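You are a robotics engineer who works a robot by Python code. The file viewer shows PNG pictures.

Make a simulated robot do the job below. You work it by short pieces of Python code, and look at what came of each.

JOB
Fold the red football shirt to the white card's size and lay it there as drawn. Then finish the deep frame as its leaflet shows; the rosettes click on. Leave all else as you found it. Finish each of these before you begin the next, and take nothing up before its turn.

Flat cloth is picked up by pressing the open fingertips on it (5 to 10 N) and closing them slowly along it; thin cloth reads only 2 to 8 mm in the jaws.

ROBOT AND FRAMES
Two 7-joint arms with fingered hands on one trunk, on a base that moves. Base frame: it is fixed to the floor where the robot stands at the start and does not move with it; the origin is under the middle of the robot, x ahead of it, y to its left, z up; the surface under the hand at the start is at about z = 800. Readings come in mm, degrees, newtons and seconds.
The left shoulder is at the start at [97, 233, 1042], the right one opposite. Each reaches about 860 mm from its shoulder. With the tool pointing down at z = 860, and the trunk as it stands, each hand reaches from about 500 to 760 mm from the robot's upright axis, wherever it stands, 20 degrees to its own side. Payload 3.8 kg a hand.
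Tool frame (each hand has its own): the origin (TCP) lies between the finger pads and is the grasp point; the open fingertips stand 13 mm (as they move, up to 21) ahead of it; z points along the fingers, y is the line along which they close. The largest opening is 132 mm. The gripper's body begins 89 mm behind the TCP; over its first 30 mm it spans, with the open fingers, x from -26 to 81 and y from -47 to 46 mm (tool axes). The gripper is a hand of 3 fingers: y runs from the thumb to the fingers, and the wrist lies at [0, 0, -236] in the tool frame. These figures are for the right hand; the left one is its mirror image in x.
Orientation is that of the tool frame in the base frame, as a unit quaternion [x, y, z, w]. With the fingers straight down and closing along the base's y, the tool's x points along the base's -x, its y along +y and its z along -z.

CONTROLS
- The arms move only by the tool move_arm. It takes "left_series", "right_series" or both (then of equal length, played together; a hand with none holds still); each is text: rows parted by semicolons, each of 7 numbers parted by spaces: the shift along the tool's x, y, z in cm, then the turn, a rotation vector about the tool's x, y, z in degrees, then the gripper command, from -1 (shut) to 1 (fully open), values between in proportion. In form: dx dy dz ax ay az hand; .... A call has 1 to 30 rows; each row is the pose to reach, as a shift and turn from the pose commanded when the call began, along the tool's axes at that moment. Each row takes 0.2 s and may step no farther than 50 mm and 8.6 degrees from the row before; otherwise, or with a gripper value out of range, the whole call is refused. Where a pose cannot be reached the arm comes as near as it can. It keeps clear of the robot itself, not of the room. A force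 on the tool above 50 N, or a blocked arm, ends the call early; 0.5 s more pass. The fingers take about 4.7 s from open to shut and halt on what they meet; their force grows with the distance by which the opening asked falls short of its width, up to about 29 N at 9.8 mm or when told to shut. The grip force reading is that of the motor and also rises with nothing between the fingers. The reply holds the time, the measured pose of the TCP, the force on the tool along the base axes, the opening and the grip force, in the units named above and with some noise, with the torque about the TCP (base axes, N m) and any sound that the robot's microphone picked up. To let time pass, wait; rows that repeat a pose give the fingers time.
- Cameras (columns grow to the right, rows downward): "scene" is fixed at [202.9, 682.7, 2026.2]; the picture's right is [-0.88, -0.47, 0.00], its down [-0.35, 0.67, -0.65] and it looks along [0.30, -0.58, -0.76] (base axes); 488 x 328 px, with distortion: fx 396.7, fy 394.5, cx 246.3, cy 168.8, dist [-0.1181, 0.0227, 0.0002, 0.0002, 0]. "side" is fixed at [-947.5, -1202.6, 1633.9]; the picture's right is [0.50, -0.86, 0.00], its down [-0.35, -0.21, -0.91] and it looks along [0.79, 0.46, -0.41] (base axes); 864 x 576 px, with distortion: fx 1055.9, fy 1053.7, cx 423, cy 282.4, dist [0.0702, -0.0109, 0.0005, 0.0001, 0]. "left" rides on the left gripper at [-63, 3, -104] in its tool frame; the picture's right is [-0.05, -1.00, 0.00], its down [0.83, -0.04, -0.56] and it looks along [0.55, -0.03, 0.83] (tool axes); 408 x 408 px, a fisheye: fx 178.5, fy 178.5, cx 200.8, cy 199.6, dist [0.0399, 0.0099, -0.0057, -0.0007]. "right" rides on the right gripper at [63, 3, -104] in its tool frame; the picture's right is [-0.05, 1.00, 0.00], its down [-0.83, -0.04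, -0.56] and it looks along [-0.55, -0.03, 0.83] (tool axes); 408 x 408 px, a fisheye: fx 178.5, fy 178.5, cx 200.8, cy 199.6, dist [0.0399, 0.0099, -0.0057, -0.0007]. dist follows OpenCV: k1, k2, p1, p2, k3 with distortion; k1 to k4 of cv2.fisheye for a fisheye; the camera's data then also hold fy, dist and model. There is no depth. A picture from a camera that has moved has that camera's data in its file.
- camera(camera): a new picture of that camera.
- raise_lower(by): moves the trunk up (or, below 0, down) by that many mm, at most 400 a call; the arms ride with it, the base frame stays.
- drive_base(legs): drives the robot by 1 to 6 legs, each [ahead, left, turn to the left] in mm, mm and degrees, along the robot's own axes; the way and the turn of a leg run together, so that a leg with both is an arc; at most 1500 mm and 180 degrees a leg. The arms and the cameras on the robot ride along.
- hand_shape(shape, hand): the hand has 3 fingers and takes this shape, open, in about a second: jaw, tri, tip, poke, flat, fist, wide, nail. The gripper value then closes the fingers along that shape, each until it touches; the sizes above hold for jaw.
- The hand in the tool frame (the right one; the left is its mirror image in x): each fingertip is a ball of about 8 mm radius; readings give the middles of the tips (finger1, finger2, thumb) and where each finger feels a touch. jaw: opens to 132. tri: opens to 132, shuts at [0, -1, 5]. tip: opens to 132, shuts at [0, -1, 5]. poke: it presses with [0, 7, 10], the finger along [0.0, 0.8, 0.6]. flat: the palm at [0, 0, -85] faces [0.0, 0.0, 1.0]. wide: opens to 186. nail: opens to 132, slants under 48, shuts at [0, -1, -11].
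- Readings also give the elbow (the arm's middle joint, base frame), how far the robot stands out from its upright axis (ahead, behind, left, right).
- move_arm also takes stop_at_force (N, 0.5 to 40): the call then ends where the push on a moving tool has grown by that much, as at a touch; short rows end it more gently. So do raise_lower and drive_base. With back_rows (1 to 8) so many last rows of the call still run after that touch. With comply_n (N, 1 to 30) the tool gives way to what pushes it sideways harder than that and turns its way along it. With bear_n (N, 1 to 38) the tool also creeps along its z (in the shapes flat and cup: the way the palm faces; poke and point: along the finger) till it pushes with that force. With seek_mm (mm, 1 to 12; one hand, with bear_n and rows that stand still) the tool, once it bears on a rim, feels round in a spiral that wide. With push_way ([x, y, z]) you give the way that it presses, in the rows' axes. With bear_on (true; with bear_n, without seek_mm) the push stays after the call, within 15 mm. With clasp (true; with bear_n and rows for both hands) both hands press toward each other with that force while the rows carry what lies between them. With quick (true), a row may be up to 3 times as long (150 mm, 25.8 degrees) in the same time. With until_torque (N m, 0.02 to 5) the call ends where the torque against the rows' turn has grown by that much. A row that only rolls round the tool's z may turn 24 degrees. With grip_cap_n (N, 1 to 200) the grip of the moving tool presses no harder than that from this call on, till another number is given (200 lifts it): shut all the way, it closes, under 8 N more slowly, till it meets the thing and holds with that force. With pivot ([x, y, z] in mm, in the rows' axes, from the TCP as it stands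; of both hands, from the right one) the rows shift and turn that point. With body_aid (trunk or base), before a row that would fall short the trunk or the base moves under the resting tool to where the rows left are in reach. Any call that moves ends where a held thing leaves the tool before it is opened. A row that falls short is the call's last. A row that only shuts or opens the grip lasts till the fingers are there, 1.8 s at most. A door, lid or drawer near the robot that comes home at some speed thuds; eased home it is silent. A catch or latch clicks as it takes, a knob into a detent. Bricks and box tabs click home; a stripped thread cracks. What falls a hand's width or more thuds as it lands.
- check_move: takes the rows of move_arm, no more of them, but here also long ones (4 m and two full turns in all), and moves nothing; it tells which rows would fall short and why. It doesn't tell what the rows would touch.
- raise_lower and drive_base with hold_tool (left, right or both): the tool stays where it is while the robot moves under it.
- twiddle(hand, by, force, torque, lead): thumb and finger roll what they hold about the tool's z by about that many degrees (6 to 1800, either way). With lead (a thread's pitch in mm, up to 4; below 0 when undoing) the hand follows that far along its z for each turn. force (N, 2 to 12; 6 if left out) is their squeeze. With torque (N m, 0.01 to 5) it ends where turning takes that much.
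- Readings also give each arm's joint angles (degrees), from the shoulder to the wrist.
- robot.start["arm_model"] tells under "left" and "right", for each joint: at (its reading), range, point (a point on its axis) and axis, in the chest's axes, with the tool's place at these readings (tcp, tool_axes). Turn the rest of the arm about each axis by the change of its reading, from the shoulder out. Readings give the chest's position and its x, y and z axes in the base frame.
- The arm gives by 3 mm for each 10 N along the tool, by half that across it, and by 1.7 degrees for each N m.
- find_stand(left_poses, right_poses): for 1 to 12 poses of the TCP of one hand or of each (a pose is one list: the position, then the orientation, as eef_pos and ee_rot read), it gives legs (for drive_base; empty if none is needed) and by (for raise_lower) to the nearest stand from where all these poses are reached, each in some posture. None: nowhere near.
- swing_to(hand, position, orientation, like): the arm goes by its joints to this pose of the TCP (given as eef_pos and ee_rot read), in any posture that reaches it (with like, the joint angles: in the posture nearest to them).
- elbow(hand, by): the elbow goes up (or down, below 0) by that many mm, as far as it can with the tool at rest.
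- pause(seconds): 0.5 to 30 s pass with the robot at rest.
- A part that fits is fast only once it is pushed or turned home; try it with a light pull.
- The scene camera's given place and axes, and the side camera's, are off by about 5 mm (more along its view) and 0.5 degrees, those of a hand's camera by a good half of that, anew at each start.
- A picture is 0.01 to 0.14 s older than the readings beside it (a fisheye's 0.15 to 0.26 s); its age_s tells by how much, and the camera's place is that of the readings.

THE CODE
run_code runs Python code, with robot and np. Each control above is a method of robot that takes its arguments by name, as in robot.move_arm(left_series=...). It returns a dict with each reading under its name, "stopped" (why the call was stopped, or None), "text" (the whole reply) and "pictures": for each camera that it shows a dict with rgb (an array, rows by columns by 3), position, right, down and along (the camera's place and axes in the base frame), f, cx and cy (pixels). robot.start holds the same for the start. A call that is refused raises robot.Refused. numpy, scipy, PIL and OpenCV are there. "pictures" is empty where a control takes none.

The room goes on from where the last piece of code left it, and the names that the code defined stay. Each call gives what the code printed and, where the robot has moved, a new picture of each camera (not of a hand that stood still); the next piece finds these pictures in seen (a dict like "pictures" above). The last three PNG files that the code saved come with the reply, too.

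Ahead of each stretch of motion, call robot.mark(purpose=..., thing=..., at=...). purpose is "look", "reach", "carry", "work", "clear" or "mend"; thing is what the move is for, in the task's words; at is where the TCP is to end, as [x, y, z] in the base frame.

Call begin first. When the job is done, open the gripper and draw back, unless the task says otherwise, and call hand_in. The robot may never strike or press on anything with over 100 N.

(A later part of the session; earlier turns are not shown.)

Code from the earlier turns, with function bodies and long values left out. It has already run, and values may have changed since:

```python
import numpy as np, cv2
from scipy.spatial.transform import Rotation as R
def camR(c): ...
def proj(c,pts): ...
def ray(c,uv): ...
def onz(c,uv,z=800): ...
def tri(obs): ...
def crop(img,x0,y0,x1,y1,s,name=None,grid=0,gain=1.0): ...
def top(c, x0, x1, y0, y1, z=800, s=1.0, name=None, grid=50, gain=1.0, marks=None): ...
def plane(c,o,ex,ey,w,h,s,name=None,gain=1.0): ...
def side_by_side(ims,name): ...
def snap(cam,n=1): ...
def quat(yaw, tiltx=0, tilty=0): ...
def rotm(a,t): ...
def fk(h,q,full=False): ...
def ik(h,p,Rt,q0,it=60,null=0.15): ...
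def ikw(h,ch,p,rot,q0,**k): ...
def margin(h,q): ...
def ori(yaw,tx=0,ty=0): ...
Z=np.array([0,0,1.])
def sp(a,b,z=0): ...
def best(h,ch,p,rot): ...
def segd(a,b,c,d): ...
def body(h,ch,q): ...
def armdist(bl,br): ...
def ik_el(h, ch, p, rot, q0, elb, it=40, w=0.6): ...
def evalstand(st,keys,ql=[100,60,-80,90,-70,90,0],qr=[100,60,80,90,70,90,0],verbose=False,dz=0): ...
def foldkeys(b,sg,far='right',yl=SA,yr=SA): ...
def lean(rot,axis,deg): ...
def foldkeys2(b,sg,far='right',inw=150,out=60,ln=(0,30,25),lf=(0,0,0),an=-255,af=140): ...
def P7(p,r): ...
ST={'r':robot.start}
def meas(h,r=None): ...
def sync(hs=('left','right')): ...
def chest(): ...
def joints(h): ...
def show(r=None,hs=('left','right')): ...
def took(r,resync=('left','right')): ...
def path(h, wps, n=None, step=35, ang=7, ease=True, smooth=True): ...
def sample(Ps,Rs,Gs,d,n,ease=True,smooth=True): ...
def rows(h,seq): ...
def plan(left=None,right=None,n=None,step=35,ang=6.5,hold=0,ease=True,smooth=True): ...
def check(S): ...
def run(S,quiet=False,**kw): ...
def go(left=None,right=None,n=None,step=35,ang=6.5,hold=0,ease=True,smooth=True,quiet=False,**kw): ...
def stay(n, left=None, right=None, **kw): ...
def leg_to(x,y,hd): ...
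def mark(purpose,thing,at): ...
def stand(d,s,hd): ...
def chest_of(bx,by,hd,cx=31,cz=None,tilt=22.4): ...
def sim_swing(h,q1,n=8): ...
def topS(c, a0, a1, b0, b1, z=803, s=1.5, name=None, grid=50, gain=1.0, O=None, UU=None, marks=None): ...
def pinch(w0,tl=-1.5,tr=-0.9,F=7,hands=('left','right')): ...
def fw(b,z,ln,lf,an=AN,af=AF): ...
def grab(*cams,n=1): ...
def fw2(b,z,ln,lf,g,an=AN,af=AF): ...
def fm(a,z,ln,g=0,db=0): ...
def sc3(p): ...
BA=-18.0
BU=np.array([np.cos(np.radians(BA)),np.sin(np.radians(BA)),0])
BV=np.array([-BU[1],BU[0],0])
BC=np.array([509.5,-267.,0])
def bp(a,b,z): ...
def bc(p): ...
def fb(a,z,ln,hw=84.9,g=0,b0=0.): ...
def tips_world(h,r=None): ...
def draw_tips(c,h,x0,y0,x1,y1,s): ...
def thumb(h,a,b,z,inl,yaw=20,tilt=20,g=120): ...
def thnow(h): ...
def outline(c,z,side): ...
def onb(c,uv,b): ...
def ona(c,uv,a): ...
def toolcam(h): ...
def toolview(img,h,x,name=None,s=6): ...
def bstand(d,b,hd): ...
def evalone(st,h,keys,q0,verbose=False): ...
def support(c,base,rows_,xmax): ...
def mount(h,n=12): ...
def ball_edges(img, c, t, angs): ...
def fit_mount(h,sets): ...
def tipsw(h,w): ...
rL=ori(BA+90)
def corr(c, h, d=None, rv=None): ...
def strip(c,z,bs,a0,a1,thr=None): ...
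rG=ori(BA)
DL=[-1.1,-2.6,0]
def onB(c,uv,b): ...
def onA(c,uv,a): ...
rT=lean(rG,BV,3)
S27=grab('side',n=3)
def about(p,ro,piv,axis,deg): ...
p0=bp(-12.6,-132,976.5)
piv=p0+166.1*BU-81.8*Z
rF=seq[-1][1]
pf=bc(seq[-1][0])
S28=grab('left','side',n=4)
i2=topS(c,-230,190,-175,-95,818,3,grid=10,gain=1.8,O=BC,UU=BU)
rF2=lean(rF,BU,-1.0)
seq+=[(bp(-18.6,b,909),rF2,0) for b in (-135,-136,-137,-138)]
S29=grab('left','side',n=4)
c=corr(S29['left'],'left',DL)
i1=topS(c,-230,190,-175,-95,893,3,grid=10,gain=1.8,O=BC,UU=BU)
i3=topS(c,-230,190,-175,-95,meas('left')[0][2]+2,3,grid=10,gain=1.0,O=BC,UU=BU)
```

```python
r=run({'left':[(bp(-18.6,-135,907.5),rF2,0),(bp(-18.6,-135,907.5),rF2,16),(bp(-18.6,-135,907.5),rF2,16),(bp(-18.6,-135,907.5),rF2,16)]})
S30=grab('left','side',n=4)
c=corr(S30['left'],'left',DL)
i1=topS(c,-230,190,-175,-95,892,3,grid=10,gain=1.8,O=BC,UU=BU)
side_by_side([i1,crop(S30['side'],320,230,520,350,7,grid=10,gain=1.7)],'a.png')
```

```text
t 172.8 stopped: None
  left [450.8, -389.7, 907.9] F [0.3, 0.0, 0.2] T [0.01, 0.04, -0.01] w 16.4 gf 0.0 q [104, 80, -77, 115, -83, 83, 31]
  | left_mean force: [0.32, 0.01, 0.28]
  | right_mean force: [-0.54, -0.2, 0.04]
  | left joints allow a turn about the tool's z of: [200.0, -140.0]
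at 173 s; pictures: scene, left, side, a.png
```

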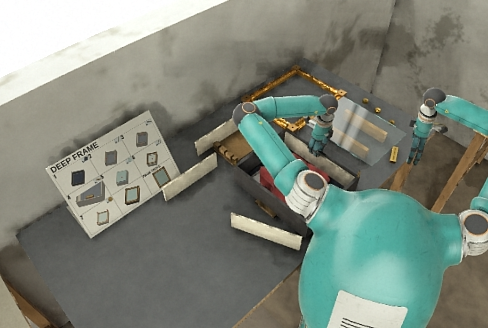

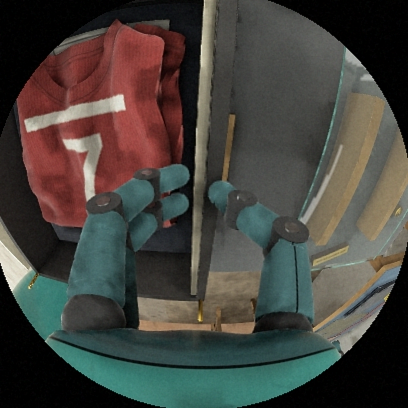

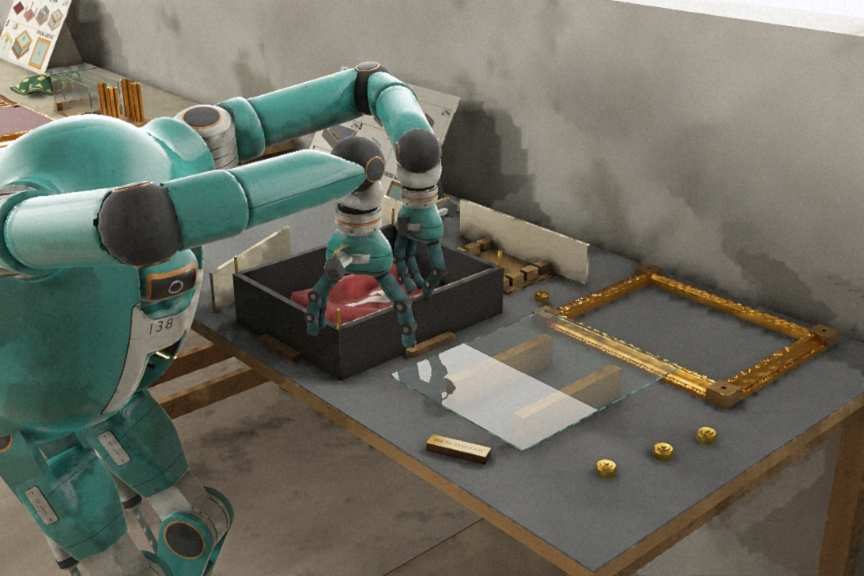

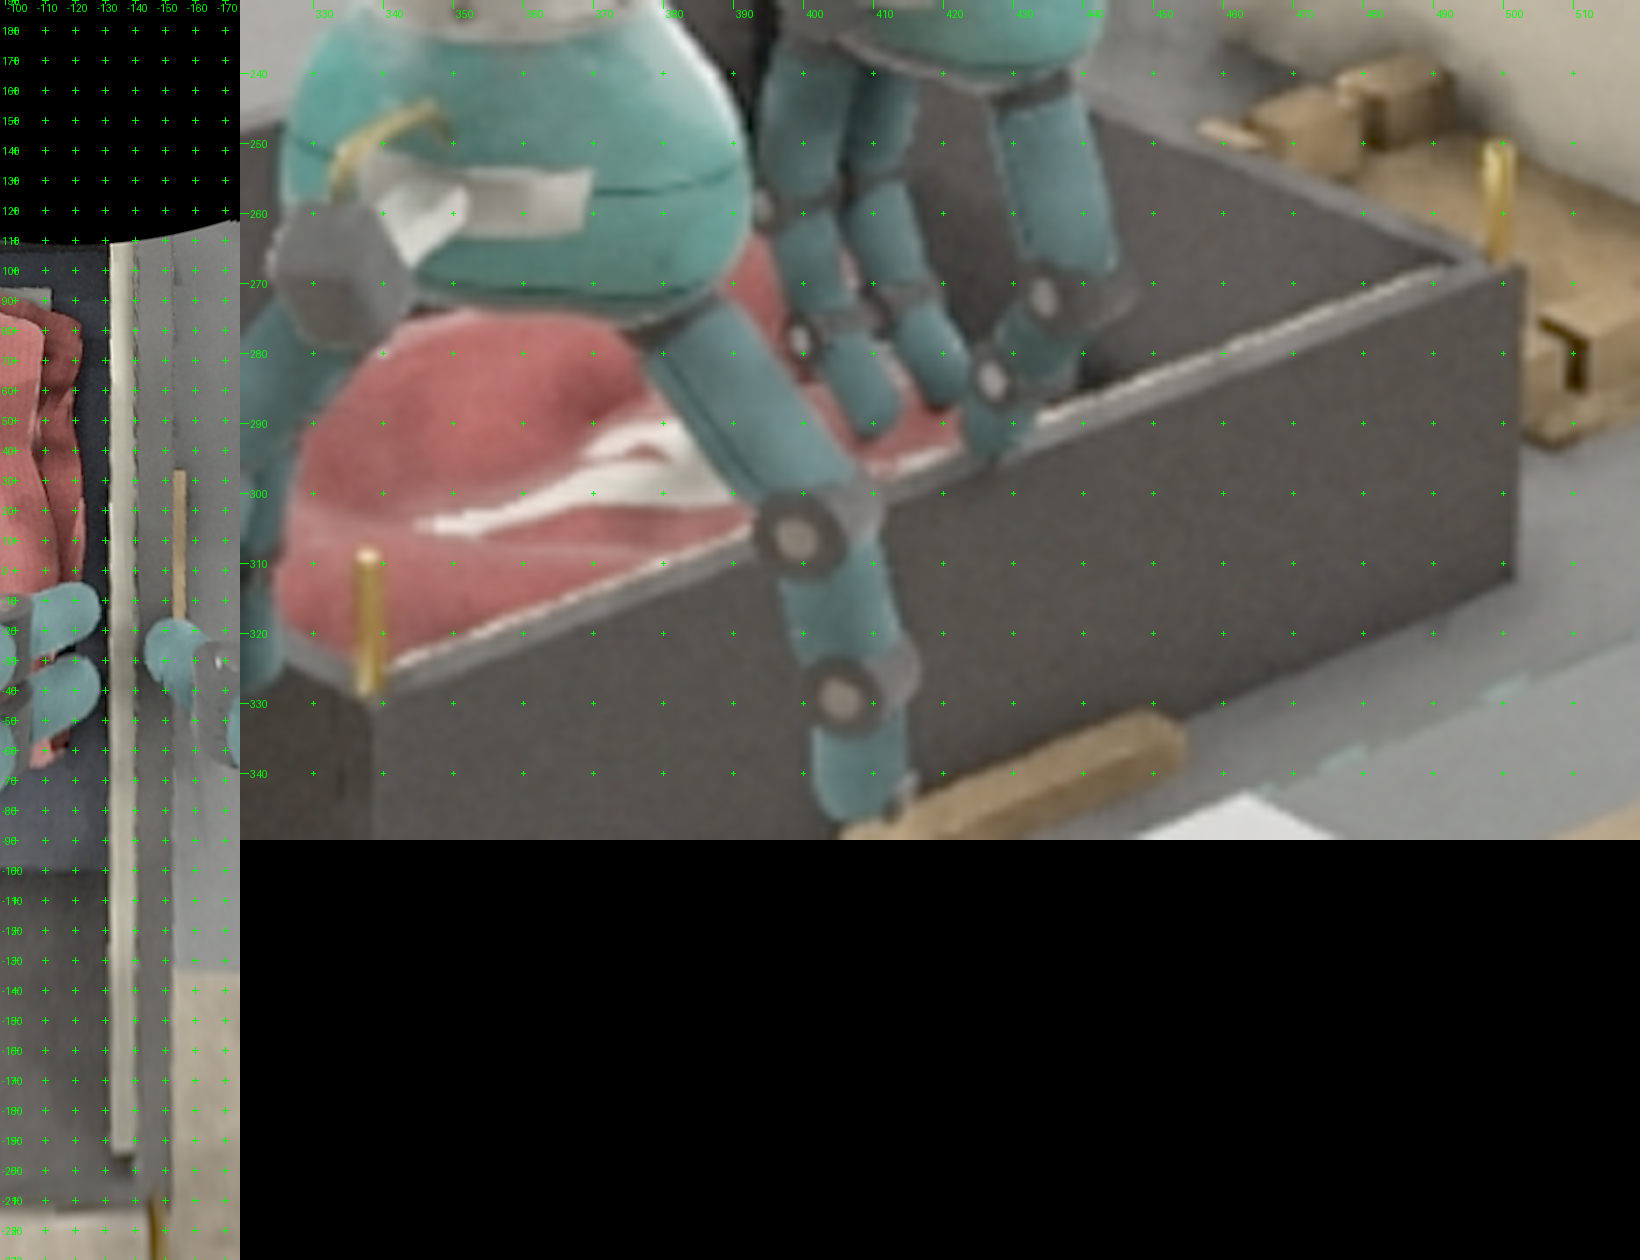

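```python
import inspect
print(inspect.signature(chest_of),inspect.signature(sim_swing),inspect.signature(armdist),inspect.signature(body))
print(chest_of(*ST['r']['robot x, y, heading']),chest())
qL=joints('left');qR=joints('right')
keysL=[('Lhov',bp(-20,130,985),ori(BA)),('Lgr',bp(-20,135,908),ori(BA)),('S1h',bp(272,278,960),ori(BA+90)),('S1',bp(272,278,880),ori(BA+90)),('Fh',bp(147,0,985),ori(BA+90)),('F',bp(147,0,908),ori(BA+90)),
       ('S2h',bp(-105,251,980),ori(BA+22)),('S2',bp(-105,251,880),ori(BA+22)),('Nh',bp(-190,0,985),ori(BA+90)),('N',bp(-190,0,908),ori(BA+90))]
keysR=[('S2h',bp(-105,251,980),ori(BA+22)),('S2',bp(-105,251,880),ori(BA+22)),('Nh',bp(-190,0,985),ori(BA+90)),('N',bp(-190,0,908),ori(BA+90)),('Nh2',bp(-190,0,985),ori(BA-90)),('N2',bp(-190,0,908),ori(BA-90))]
for st in ((195,310,-48),(195,350,-45),(195,380,-40),(195,400,-48),(195,430,-48),(230,380,-40),(250,330,-40)):
    s=bstand(*st);print(st,'L',evalone(s,'left',keysL,qL));print('        R',evalone(s,'right',keysR,qR))
```

```text
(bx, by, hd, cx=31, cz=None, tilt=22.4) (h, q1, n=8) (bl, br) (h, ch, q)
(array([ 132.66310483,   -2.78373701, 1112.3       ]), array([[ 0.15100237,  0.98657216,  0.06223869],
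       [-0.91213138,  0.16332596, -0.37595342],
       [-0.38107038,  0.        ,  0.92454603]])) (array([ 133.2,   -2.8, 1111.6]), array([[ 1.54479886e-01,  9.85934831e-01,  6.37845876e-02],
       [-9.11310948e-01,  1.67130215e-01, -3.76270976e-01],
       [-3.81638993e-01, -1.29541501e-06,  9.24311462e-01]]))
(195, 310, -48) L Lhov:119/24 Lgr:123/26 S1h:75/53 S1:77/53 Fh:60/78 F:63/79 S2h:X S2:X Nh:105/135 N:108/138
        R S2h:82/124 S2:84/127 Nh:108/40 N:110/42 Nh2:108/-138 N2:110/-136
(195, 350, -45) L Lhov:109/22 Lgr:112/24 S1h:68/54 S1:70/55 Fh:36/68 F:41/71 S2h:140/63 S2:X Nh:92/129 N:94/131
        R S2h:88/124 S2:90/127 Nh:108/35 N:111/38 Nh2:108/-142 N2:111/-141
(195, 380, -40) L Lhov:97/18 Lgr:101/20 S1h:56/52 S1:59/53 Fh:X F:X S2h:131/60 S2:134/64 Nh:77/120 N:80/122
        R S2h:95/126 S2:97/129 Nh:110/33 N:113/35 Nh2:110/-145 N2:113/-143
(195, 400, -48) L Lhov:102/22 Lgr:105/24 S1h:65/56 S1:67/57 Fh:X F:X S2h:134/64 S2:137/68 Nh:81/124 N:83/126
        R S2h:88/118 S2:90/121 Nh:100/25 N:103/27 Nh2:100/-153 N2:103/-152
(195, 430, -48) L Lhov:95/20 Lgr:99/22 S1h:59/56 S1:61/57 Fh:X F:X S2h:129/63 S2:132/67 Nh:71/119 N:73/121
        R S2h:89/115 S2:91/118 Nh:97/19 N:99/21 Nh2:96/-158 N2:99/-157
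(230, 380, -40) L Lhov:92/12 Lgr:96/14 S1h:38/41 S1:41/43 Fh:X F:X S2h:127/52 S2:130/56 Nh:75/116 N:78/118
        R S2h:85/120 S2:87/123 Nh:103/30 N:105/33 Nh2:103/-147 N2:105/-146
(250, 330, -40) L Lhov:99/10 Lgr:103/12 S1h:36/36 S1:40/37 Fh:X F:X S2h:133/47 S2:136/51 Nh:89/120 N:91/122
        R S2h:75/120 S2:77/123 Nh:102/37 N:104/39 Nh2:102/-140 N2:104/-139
at 173 s; pictures: none, as the robot has not moved
```

```python
mark('clear','long liner',bp(-15,-133,950))
wps=[(bp(-17,-134,935),rG,22),(bp(40,-110,965),ori(BA+18),22),(bp(280,-20,965),ori(BA+80),22),(bp(362,-2,940),rL,22),(bp(368,-1,912),rL,22)]
S=plan(left=wps,step=34,ang=6.5,hold=1);c=check(S)
if 'every row' in c['text']:
    mark('reach','long liner',bp(368,-1,889.5))
    run(S)
    S31=grab('left','side',n=3)
    im1=draw_tips(S31['left'],'left',140,120,270,330,5)
    im2=crop(S31['side'],430,130,620,310,5)
    side_by_side([im1,im2],'a.png')
    print(bc(meas('left')[0]))
    print(strip(corr(S31['left'],'left',DL),892,(110,70,30,-60,-100,-165),355,382))
```

```text
check: every row is in reach
left fingertips at the last pose, as now bent (base frame): [[849.0, -365.0, 908.0], [842.0, -388.0, 908.0], [875.0, -386.0, 909.0]]
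t 177.1 stopped: None
  left [859.2, -381.4, 912.1] F [0.0, 0.0, 0.4] T [0.01, 0.01, -0.01] w 24.0 gf 0.0 q [95, 80, -79, 32, -77, 89, 36]
  | left joints allow a turn about the tool's z of: [200.0, -130.0]
[ 3.679e+02 -7.000e-01  9.121e+02]
[(110, np.float64(365.1), np.float64(373.1), np.float64(369.1)), (70, np.float64(364.9), np.float64(372.6), np.float64(368.8)), (30, np.float64(364.5), np.float64(372.3), np.float64(368.4)), (-60, np.float64(364.0), np.float64(372.7), np.float64(368.4)), (-100, np.float64(363.6), np.float64(371.8), np.float64(367.7)), (-165, np.float64(362.6), np.float64(371.6), np.float64(367.1))]
at 177 s; pictures: scene, left, side, a.png
```

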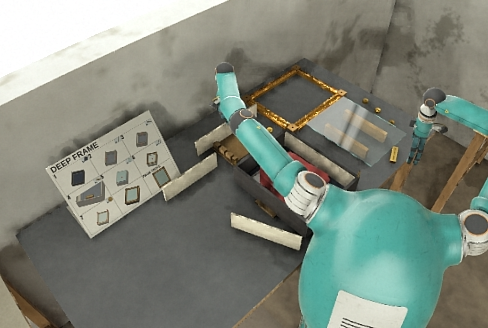

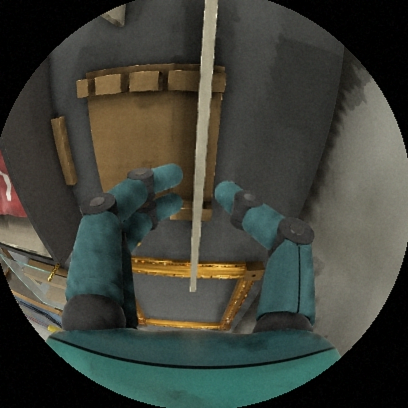

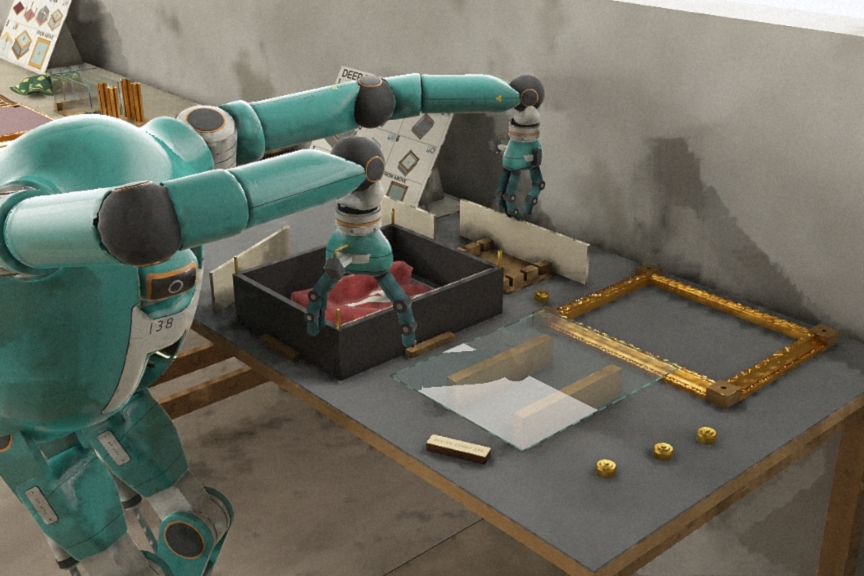

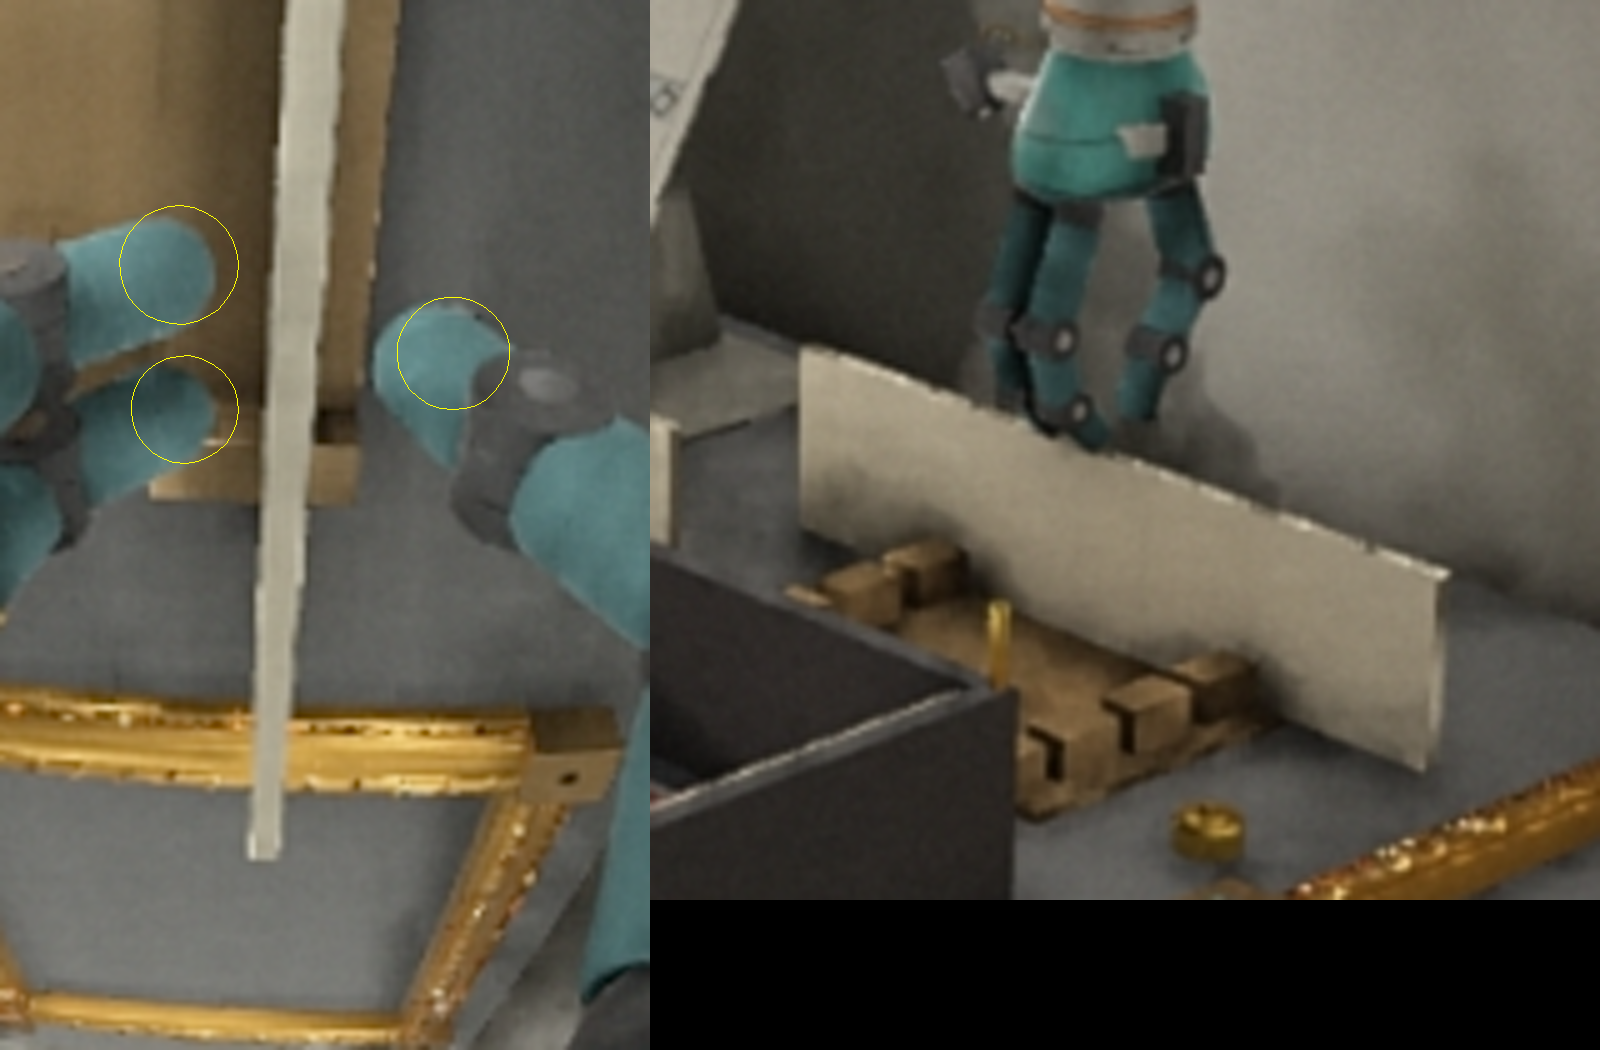

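```python
run({'left':[(bp(367.7,-1,z),rL,22) for z in (902,893,889.5)]+[(bp(367.7,-1,889.5),rL,0)]*5},grip_cap_n=22)
print(ST['r']['left_fingertips'])
if 4<ST['r']['left_grip_width']<9:
    mark('carry','long liner',bp(-20,135,907))
    r=run({'left':[(bp(367.7,-1,z),rL,0) for z in (894,904,920)]})
    wps=[(bp(364,-1,945),rL,0),(bp(335,-5,1000),rL,0),(bp(260,-20,1028),ori(BA+76),0),(bp(70,-80,1030),ori(BA+22),0),(bp(-76.5,-120,1025),ori(BA-14),0)]
    S=plan(left=wps,step=32,ang=6);c=check(S)
    if 'every row' in c['text'] and abs(r['left_ft_force'][2])<2.5: run(S)
```

```text
t 180.1 stopped: None
  left [859.3, -381.3, 890.0] F [-0.2, 0.0, 0.4] T [0.04, 0.07, 0.01] w 5.0 gf 22.1 q [92, 80, -78, 33, -76, 87, 36]
  | left_mean force: [-0.14, 0.1, 0.31]
  | left_touch: [[-11.1, 3.2, 4.7], [12.1, 2.9, 5.3], [-0.4, -4.9, 2.7]]
  | right_mean force: [-0.5, -0.17, 0.36]
  | left joints allow a turn about the tool's z of: [210.0, -130.0]
[[-11.7, 7.8, 5.0], [12.4, 8.8, 5.1], [-0.2, -11.1, 3.0]]
t 181.2 stopped: None
  left [859.8, -380.7, 921.0] F [0.3, -0.1, -0.7] T [0.02, 0.04, -0.01] w 4.8 gf 22.0 q [96, 81, -78, 32, -78, 90, 36]
  | left_touch: [[-10.6, 2.6, 4.9], [12.3, 2.8, 4.9], [-0.4, -5.4, 2.6]]
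  | left joints allow a turn about the tool's z of: [200.0, -130.0]
check: every row is in reach
left fingertips at the last pose, as now bent (base frame): [[414.0, -357.0, 1020.0], [395.0, -344.0, 1020.0], [394.0, -367.0, 1022.0]]
t 186.3 stopped: None
  left [399.7, -357.1, 1024.9] F [0.4, 0.0, -0.7] T [0.01, 0.05, 0.0] w 4.8 gf 22.5 q [117, 78, -70, 117, -69, 96, 25]
  | left_touch: [[-10.4, 2.9, 4.4], [13.0, 2.6, 5.5], [0.0, -5.7, 3.5]]
  | left joints allow a turn about the tool's z of: [200.0, -150.0]
at 186 s; pictures: scene, left, side
```

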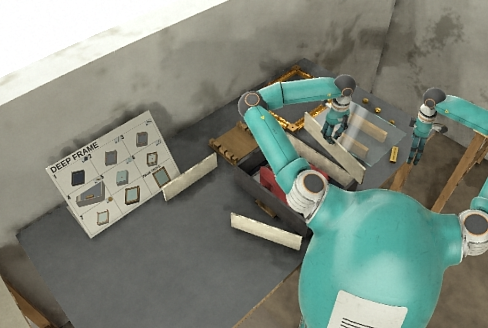

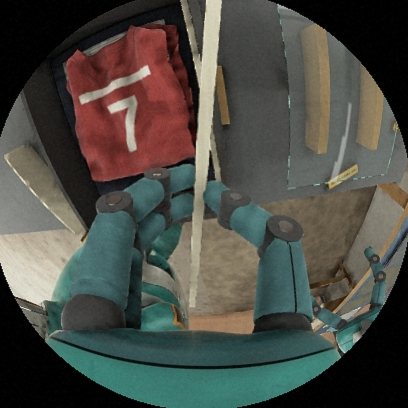

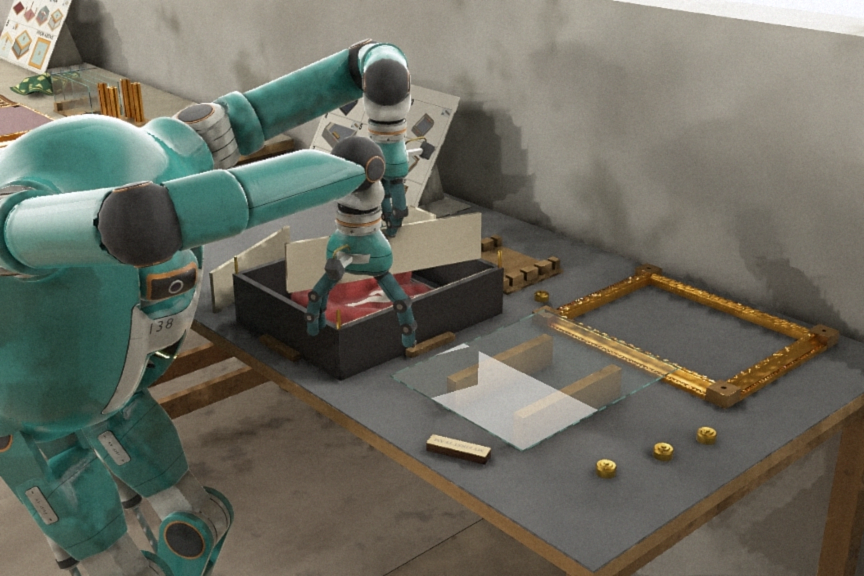

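```python
stB=bstand(195,310,-48)
leg=leg_to(*stB);print(leg)
r=took(robot.drive_base(legs=[leg]));show(r)
print(r['robot x, y, heading'],stB,bc(meas('left')[0]),bc(meas('right')[0]))
S=plan(left=[(bp(-20.5,128,1000),ori(BA),0),(bp(-20.5,128,988),ori(BA),0)],hold=2);c=check(S)
if not r['stopped'] and 'every row' in c['text']:
    run(S)
    S32=grab('left','side','right','scene',n=5)
    c=corr(S32['left'],'left',DL)
    print(bc(c['position']),bc(meas('left')[0]))
    i1=topS(c,-230,190,95,175,893,3,grid=10,gain=1.8,O=BC,UU=BU)
    i3=topS(c,-230,190,95,175,990,3,grid=10,gain=1.0,O=BC,UU=BU)
    i4=topS(c,-230,190,-160,160,818,3,grid=50,gain=1.8,O=BC,UU=BU)
    side_by_side([i1,i3,i4],'a.png')
    crop(S32['right'],0,0,408,408,3,'b.png',grid=20,gain=1.4)
```

```text
[-123.24952323781602, 82.05718147607759, 14.599999999999994]
t 188.2 stopped: None
  left [530.1, -134.7, 1025.1] F [0.1, 0.2, -0.5] T [-0.04, 0.01, -0.01] w 4.8 gf 22.5 q [117, 78, -70, 117, -69, 96, 25]
  right [294.6, -331.7, 983.7] F [-0.6, -0.5, 0.2] T [0.08, -0.12, 0.0] w 120.0 gf 0.0 q [122, 54, -82, 95, -74, 89, 67]
  | left_touch: [[-11.2, 3.4, 5.2], [12.1, 2.5, 5.6], [0.0, -4.8, 3.4]]
[167.3, 167.1, -65.8] (170.6624403093485, 169.04828648084853, -66.0) [ -21.3  132.2 1025.1] [-184.4 -127.9  983.7]
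check: every row is in reach
left fingertips at the last pose, as now bent (base frame): [[543.0, -134.0, 983.0], [521.0, -126.0, 983.0], [526.0, -149.0, 985.0]]
t 189.2 stopped: None
  left [529.5, -137.9, 987.8] F [0.2, 0.1, -0.6] T [-0.01, 0.03, -0.01] w 4.8 gf 21.8 q [113, 78, -71, 119, -73, 92, 25]
  | left_mean force: [0.25, 0.14, -0.89]
  | left_touch: [[-11.1, 2.7, 4.9], [12.5, 2.3, 5.1], [0.8, -5.0, 3.5]]
  | right_mean force: [-0.63, -0.41, 0.38]
  | left joints allow a turn about the tool's z of: [200.0, -150.0]
[  42.3  130.2 1091.6] [-20.9 129.  987.8]
at 189 s; pictures: scene, right, left, side, a.png, b.png
```

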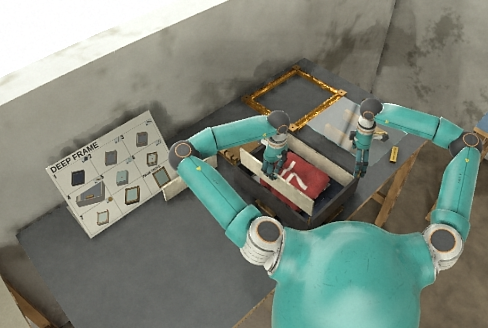

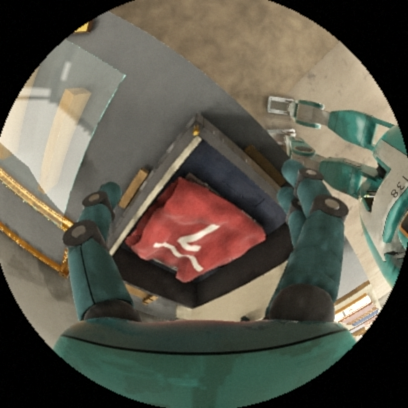

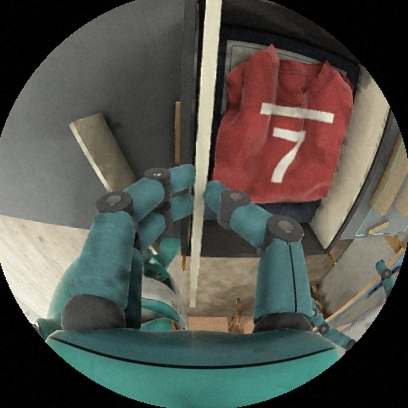

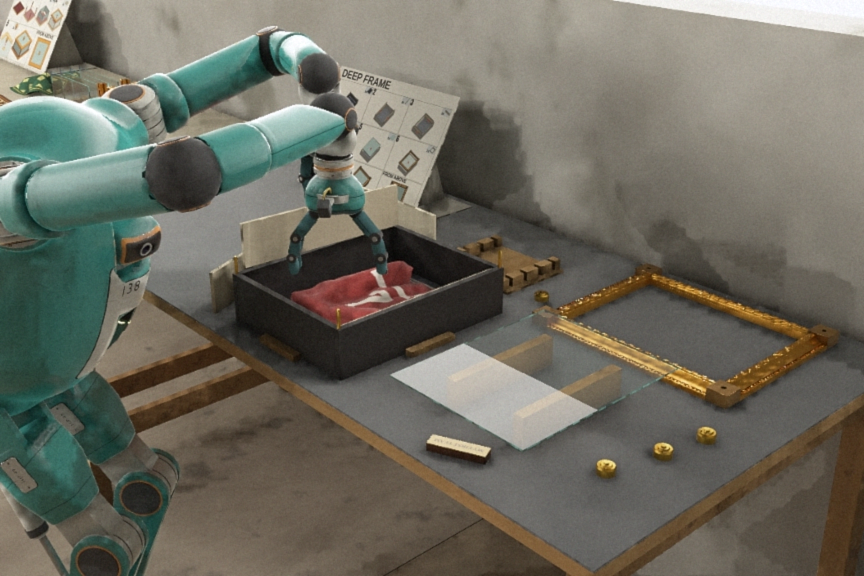

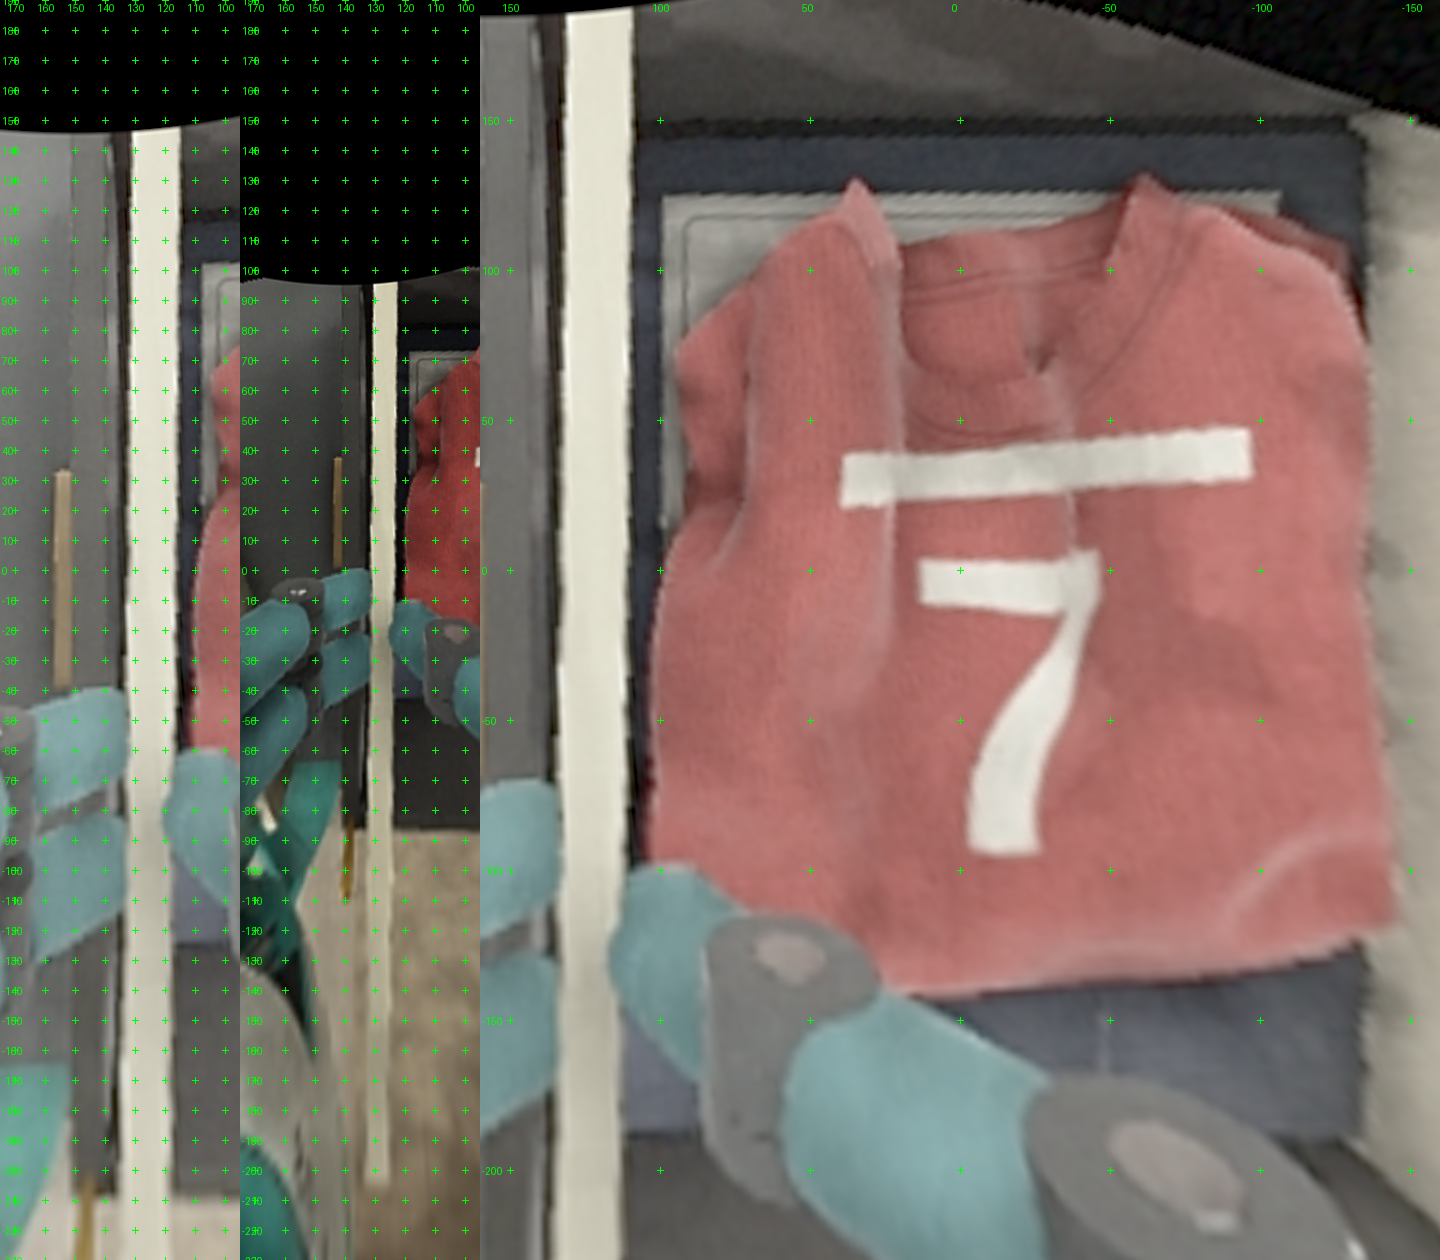

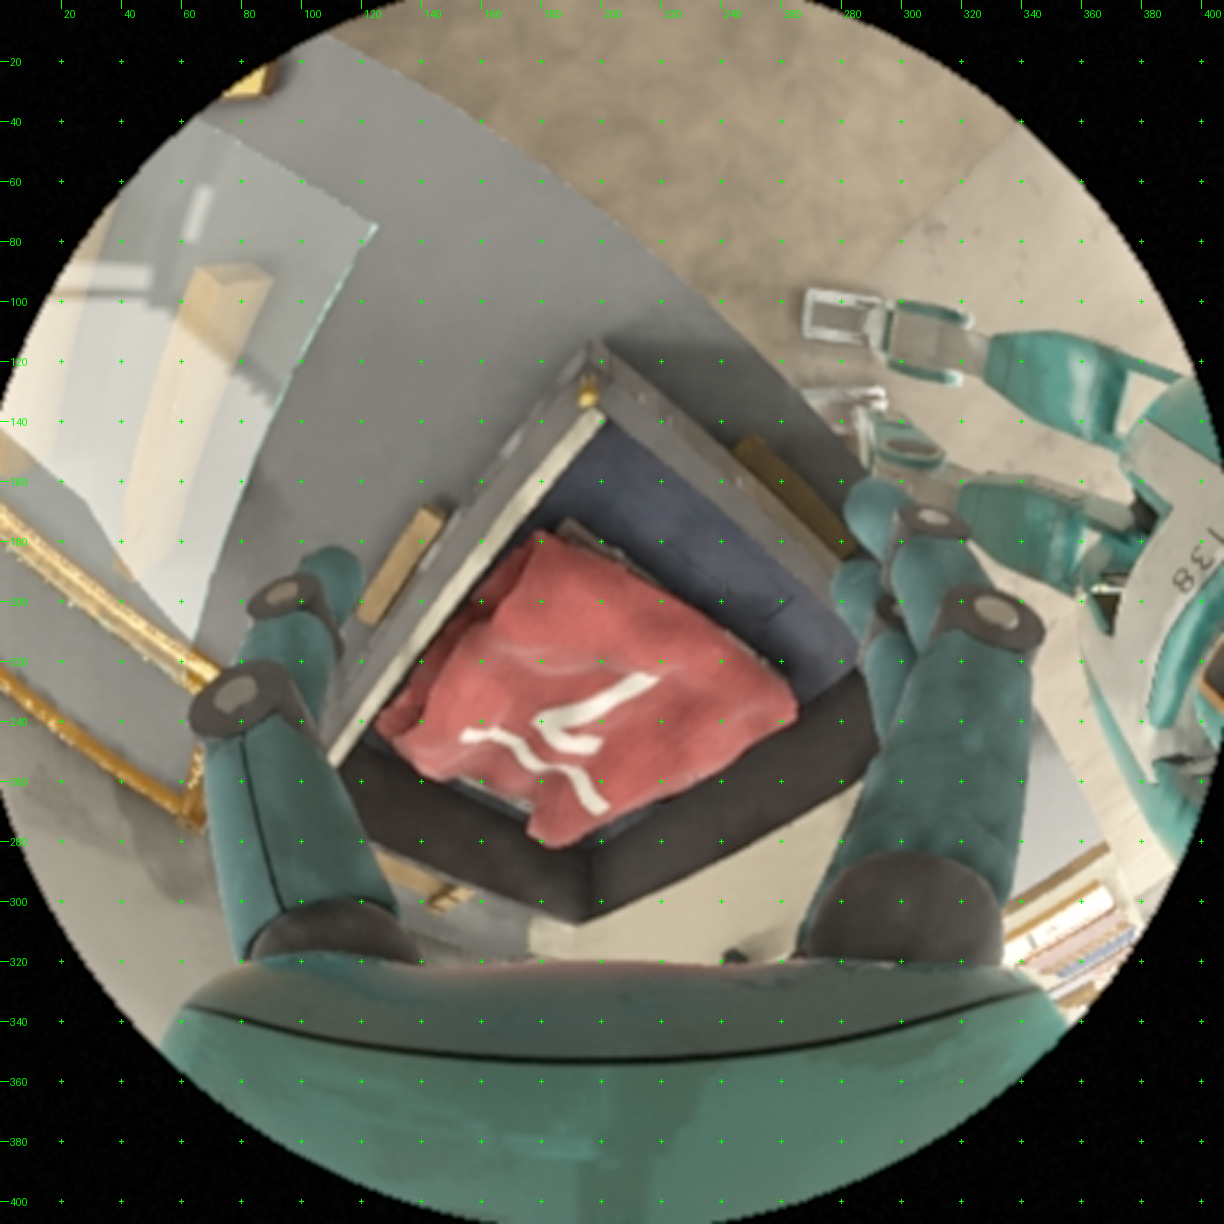

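```python
rG2=ori(BA+0.4);rT=lean(lean(rG2,BV,3),BU,1.5)
run({'left':[(bp(-20.5,130,985),lean(lean(rG2,BV,1.5),BU,0.7),0),(bp(-19.5,131,980),rT,0),(bp(-18.5,131.5,976.5),rT,0)]},quiet=True);show(hs=('left',))
r=run({'left':[(bp(a,131.5,976.5),rT,0) for a in (-16.5,-15,-14,-13,-12,-11,-10,-9,-8,-7)]},stop_at_force=1.2)
print(bc(meas('left')[0]))
S33=grab('side','right',n=3)
side_by_side([crop(S33['side'],220,190,420,300,6,grid=10,gain=1.7),crop(S33['right'],150,250,300,330,5,grid=10,gain=1.5)],'b.png')
```

```text
t 190.1 stopped: None
  left [532.5, -135.6, 976.7] F [0.2, 0.1, -0.5] T [-0.02, 0.01, 0.0] w 4.8 gf 22.0 q [111, 78, -71, 117, -71, 92, 23]
  | left_touch: [[-11.3, 3.4, 4.5], [12.0, 3.1, 5.2], [0.4, -4.8, 3.8]]
  | left joints allow a turn about the tool's z of: [200.0, -150.0]
** ended off plan
t 192.1 stopped: stopped in row 7 (left hand): the force on the tool changed by as much as was asked; the commanded pose now lies on the row's line, as far along as the tool got
  left [538.7, -137.5, 976.1] F [-0.8, 0.5, 0.0] T [-0.02, 0.02, 0.0] w 4.8 gf 21.9 q [110, 78, -71, 116, -72, 92, 22]
  | left_touch: [[-11.4, 3.2, 5.1], [12.2, 2.7, 5.0], [-0.3, -4.7, 2.4]]
  | left joints allow a turn about the tool's z of: [190.0, -150.0]
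  | stopped in row 7 (left hand): the force on the tool changed by as much as was asked; the commanded pose now lies on the row's line, as far along as the tool got
[-12.2 132.2 976.1]
at 192 s; pictures: scene, left, side, b.png
```

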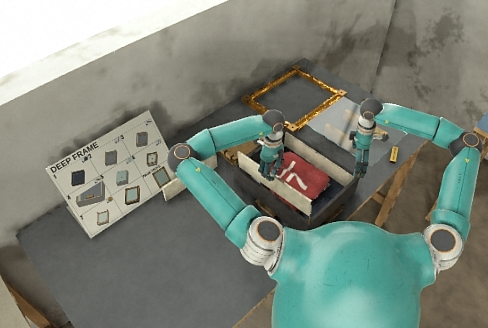

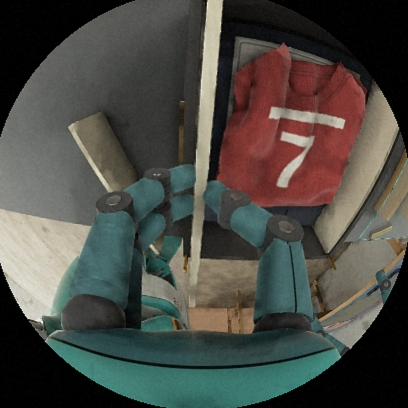

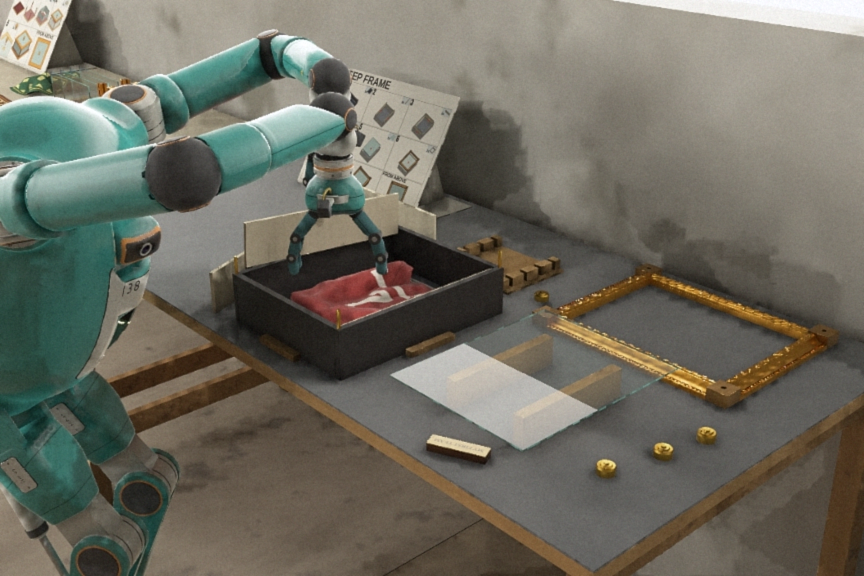

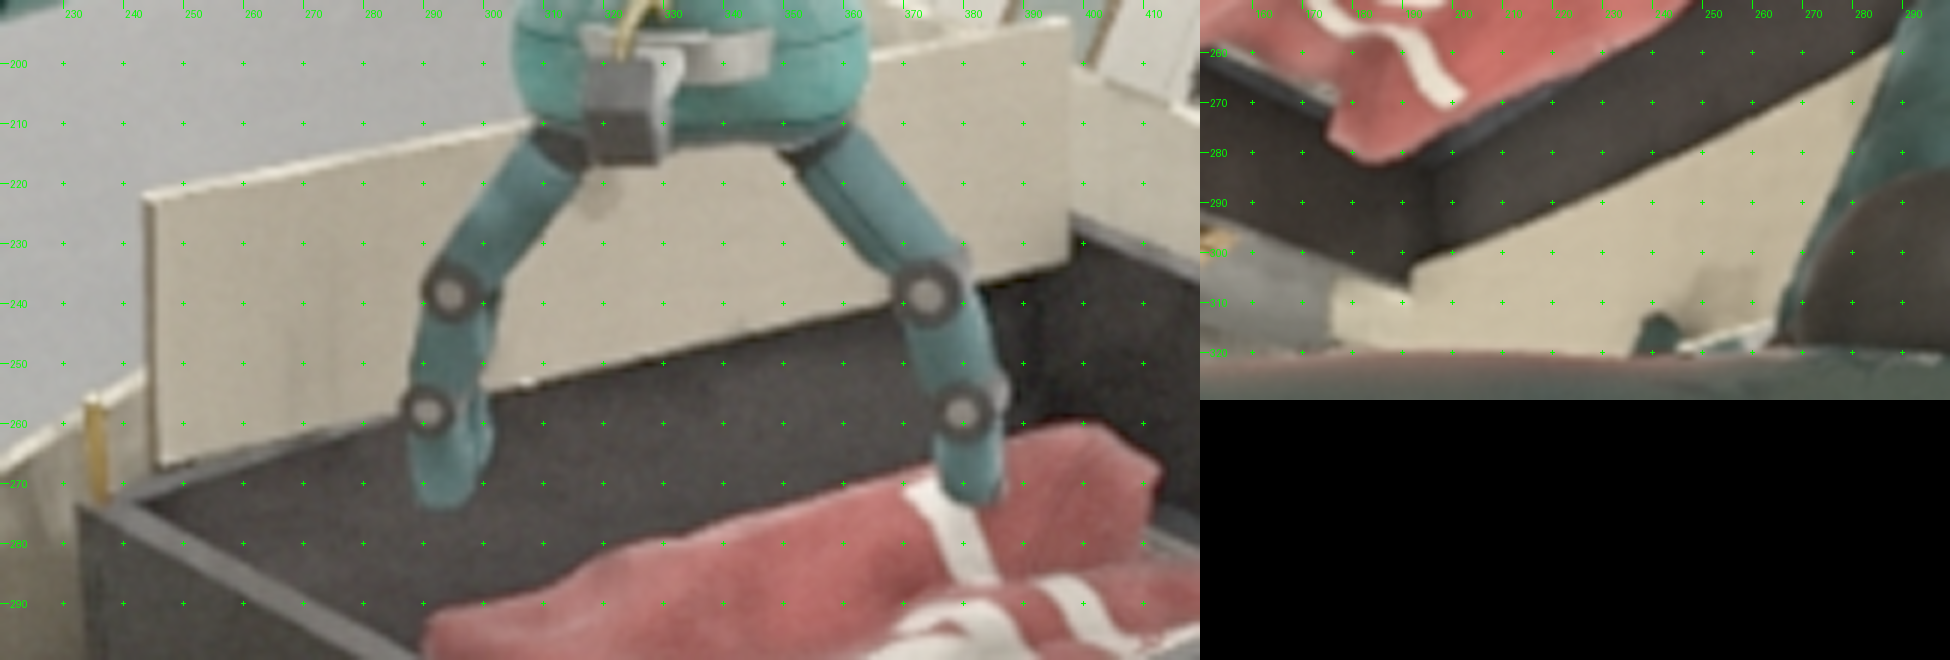

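```python
p0=bp(-12.9,131.5,976.3);piv=p0+166.1*BU-81.8*Z
seq=[]
for d in (-1,-2,-3,-3.9):
    p,ro=about(p0,rT,piv,BV,d);seq.append((p,ro,0))
rF=seq[-1][1];pf=bc(seq[-1][0]);a1=pf[0]-0.6;print(pf)
rF2=lean(rF,BU,1.5)
zs=list(np.arange(pf[2]-5,912,-5))+[910]
for i,z in enumerate(zs):
    f=np.clip((945-z)/35,0,1);seq.append((bp(a1,131.5+1.0*f,z),lean(rF,BU,1.5*f),0))
seq+=[(bp(a1,b,909.5),rF2,0) for b in (133.5,134.5,135.5,136.5,137.5,138.5)]
r=run({'left':seq},stop_at_force=1.2)
print(bc(meas('left')[0]))
S34=grab('left','side','right',n=3)
c=corr(S34['left'],'left',DL)
i1=topS(c,-230,190,95,175,893,3,grid=10,gain=1.8,O=BC,UU=BU)
i3=topS(c,-230,190,95,175,meas('left')[0][2]+2,3,grid=10,gain=1.0,O=BC,UU=BU)
side_by_side([i1,i3,crop(S34['side'],220,190,420,320,6,grid=10,gain=1.7)],'a.png')
crop(S34['right'],150,200,320,330,6,'b.png',grid=10,gain=1.7)
```

```text
[-18.1 131.5 964.8]
** ended off plan
t 197.2 stopped: stopped in row 21 (left hand): the force on the tool changed by as much as was asked; the commanded pose now lies on the row's line, as far along as the tool got
  left [534.3, -130.5, 909.3] F [0.1, -0.3, -0.4] T [-0.05, 0.04, -0.02] w 4.8 gf 21.5 q [105, 75, -75, 121, -82, 88, 28]
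  | left_touch: [[-11.1, 3.3, 4.8], [12.6, 3.5, 4.1], [-0.6, -4.9, 3.6]]
  | left joints allow a turn about the tool's z of: [200.0, -140.0]
  | stopped in row 21 (left hand): the force on the tool changed by as much as was asked; the commanded pose now lies on the row's line, as far along as the tool got
[-18.6 137.5 909.3]
at 197 s; pictures: scene, left, side, a.png, b.png
```

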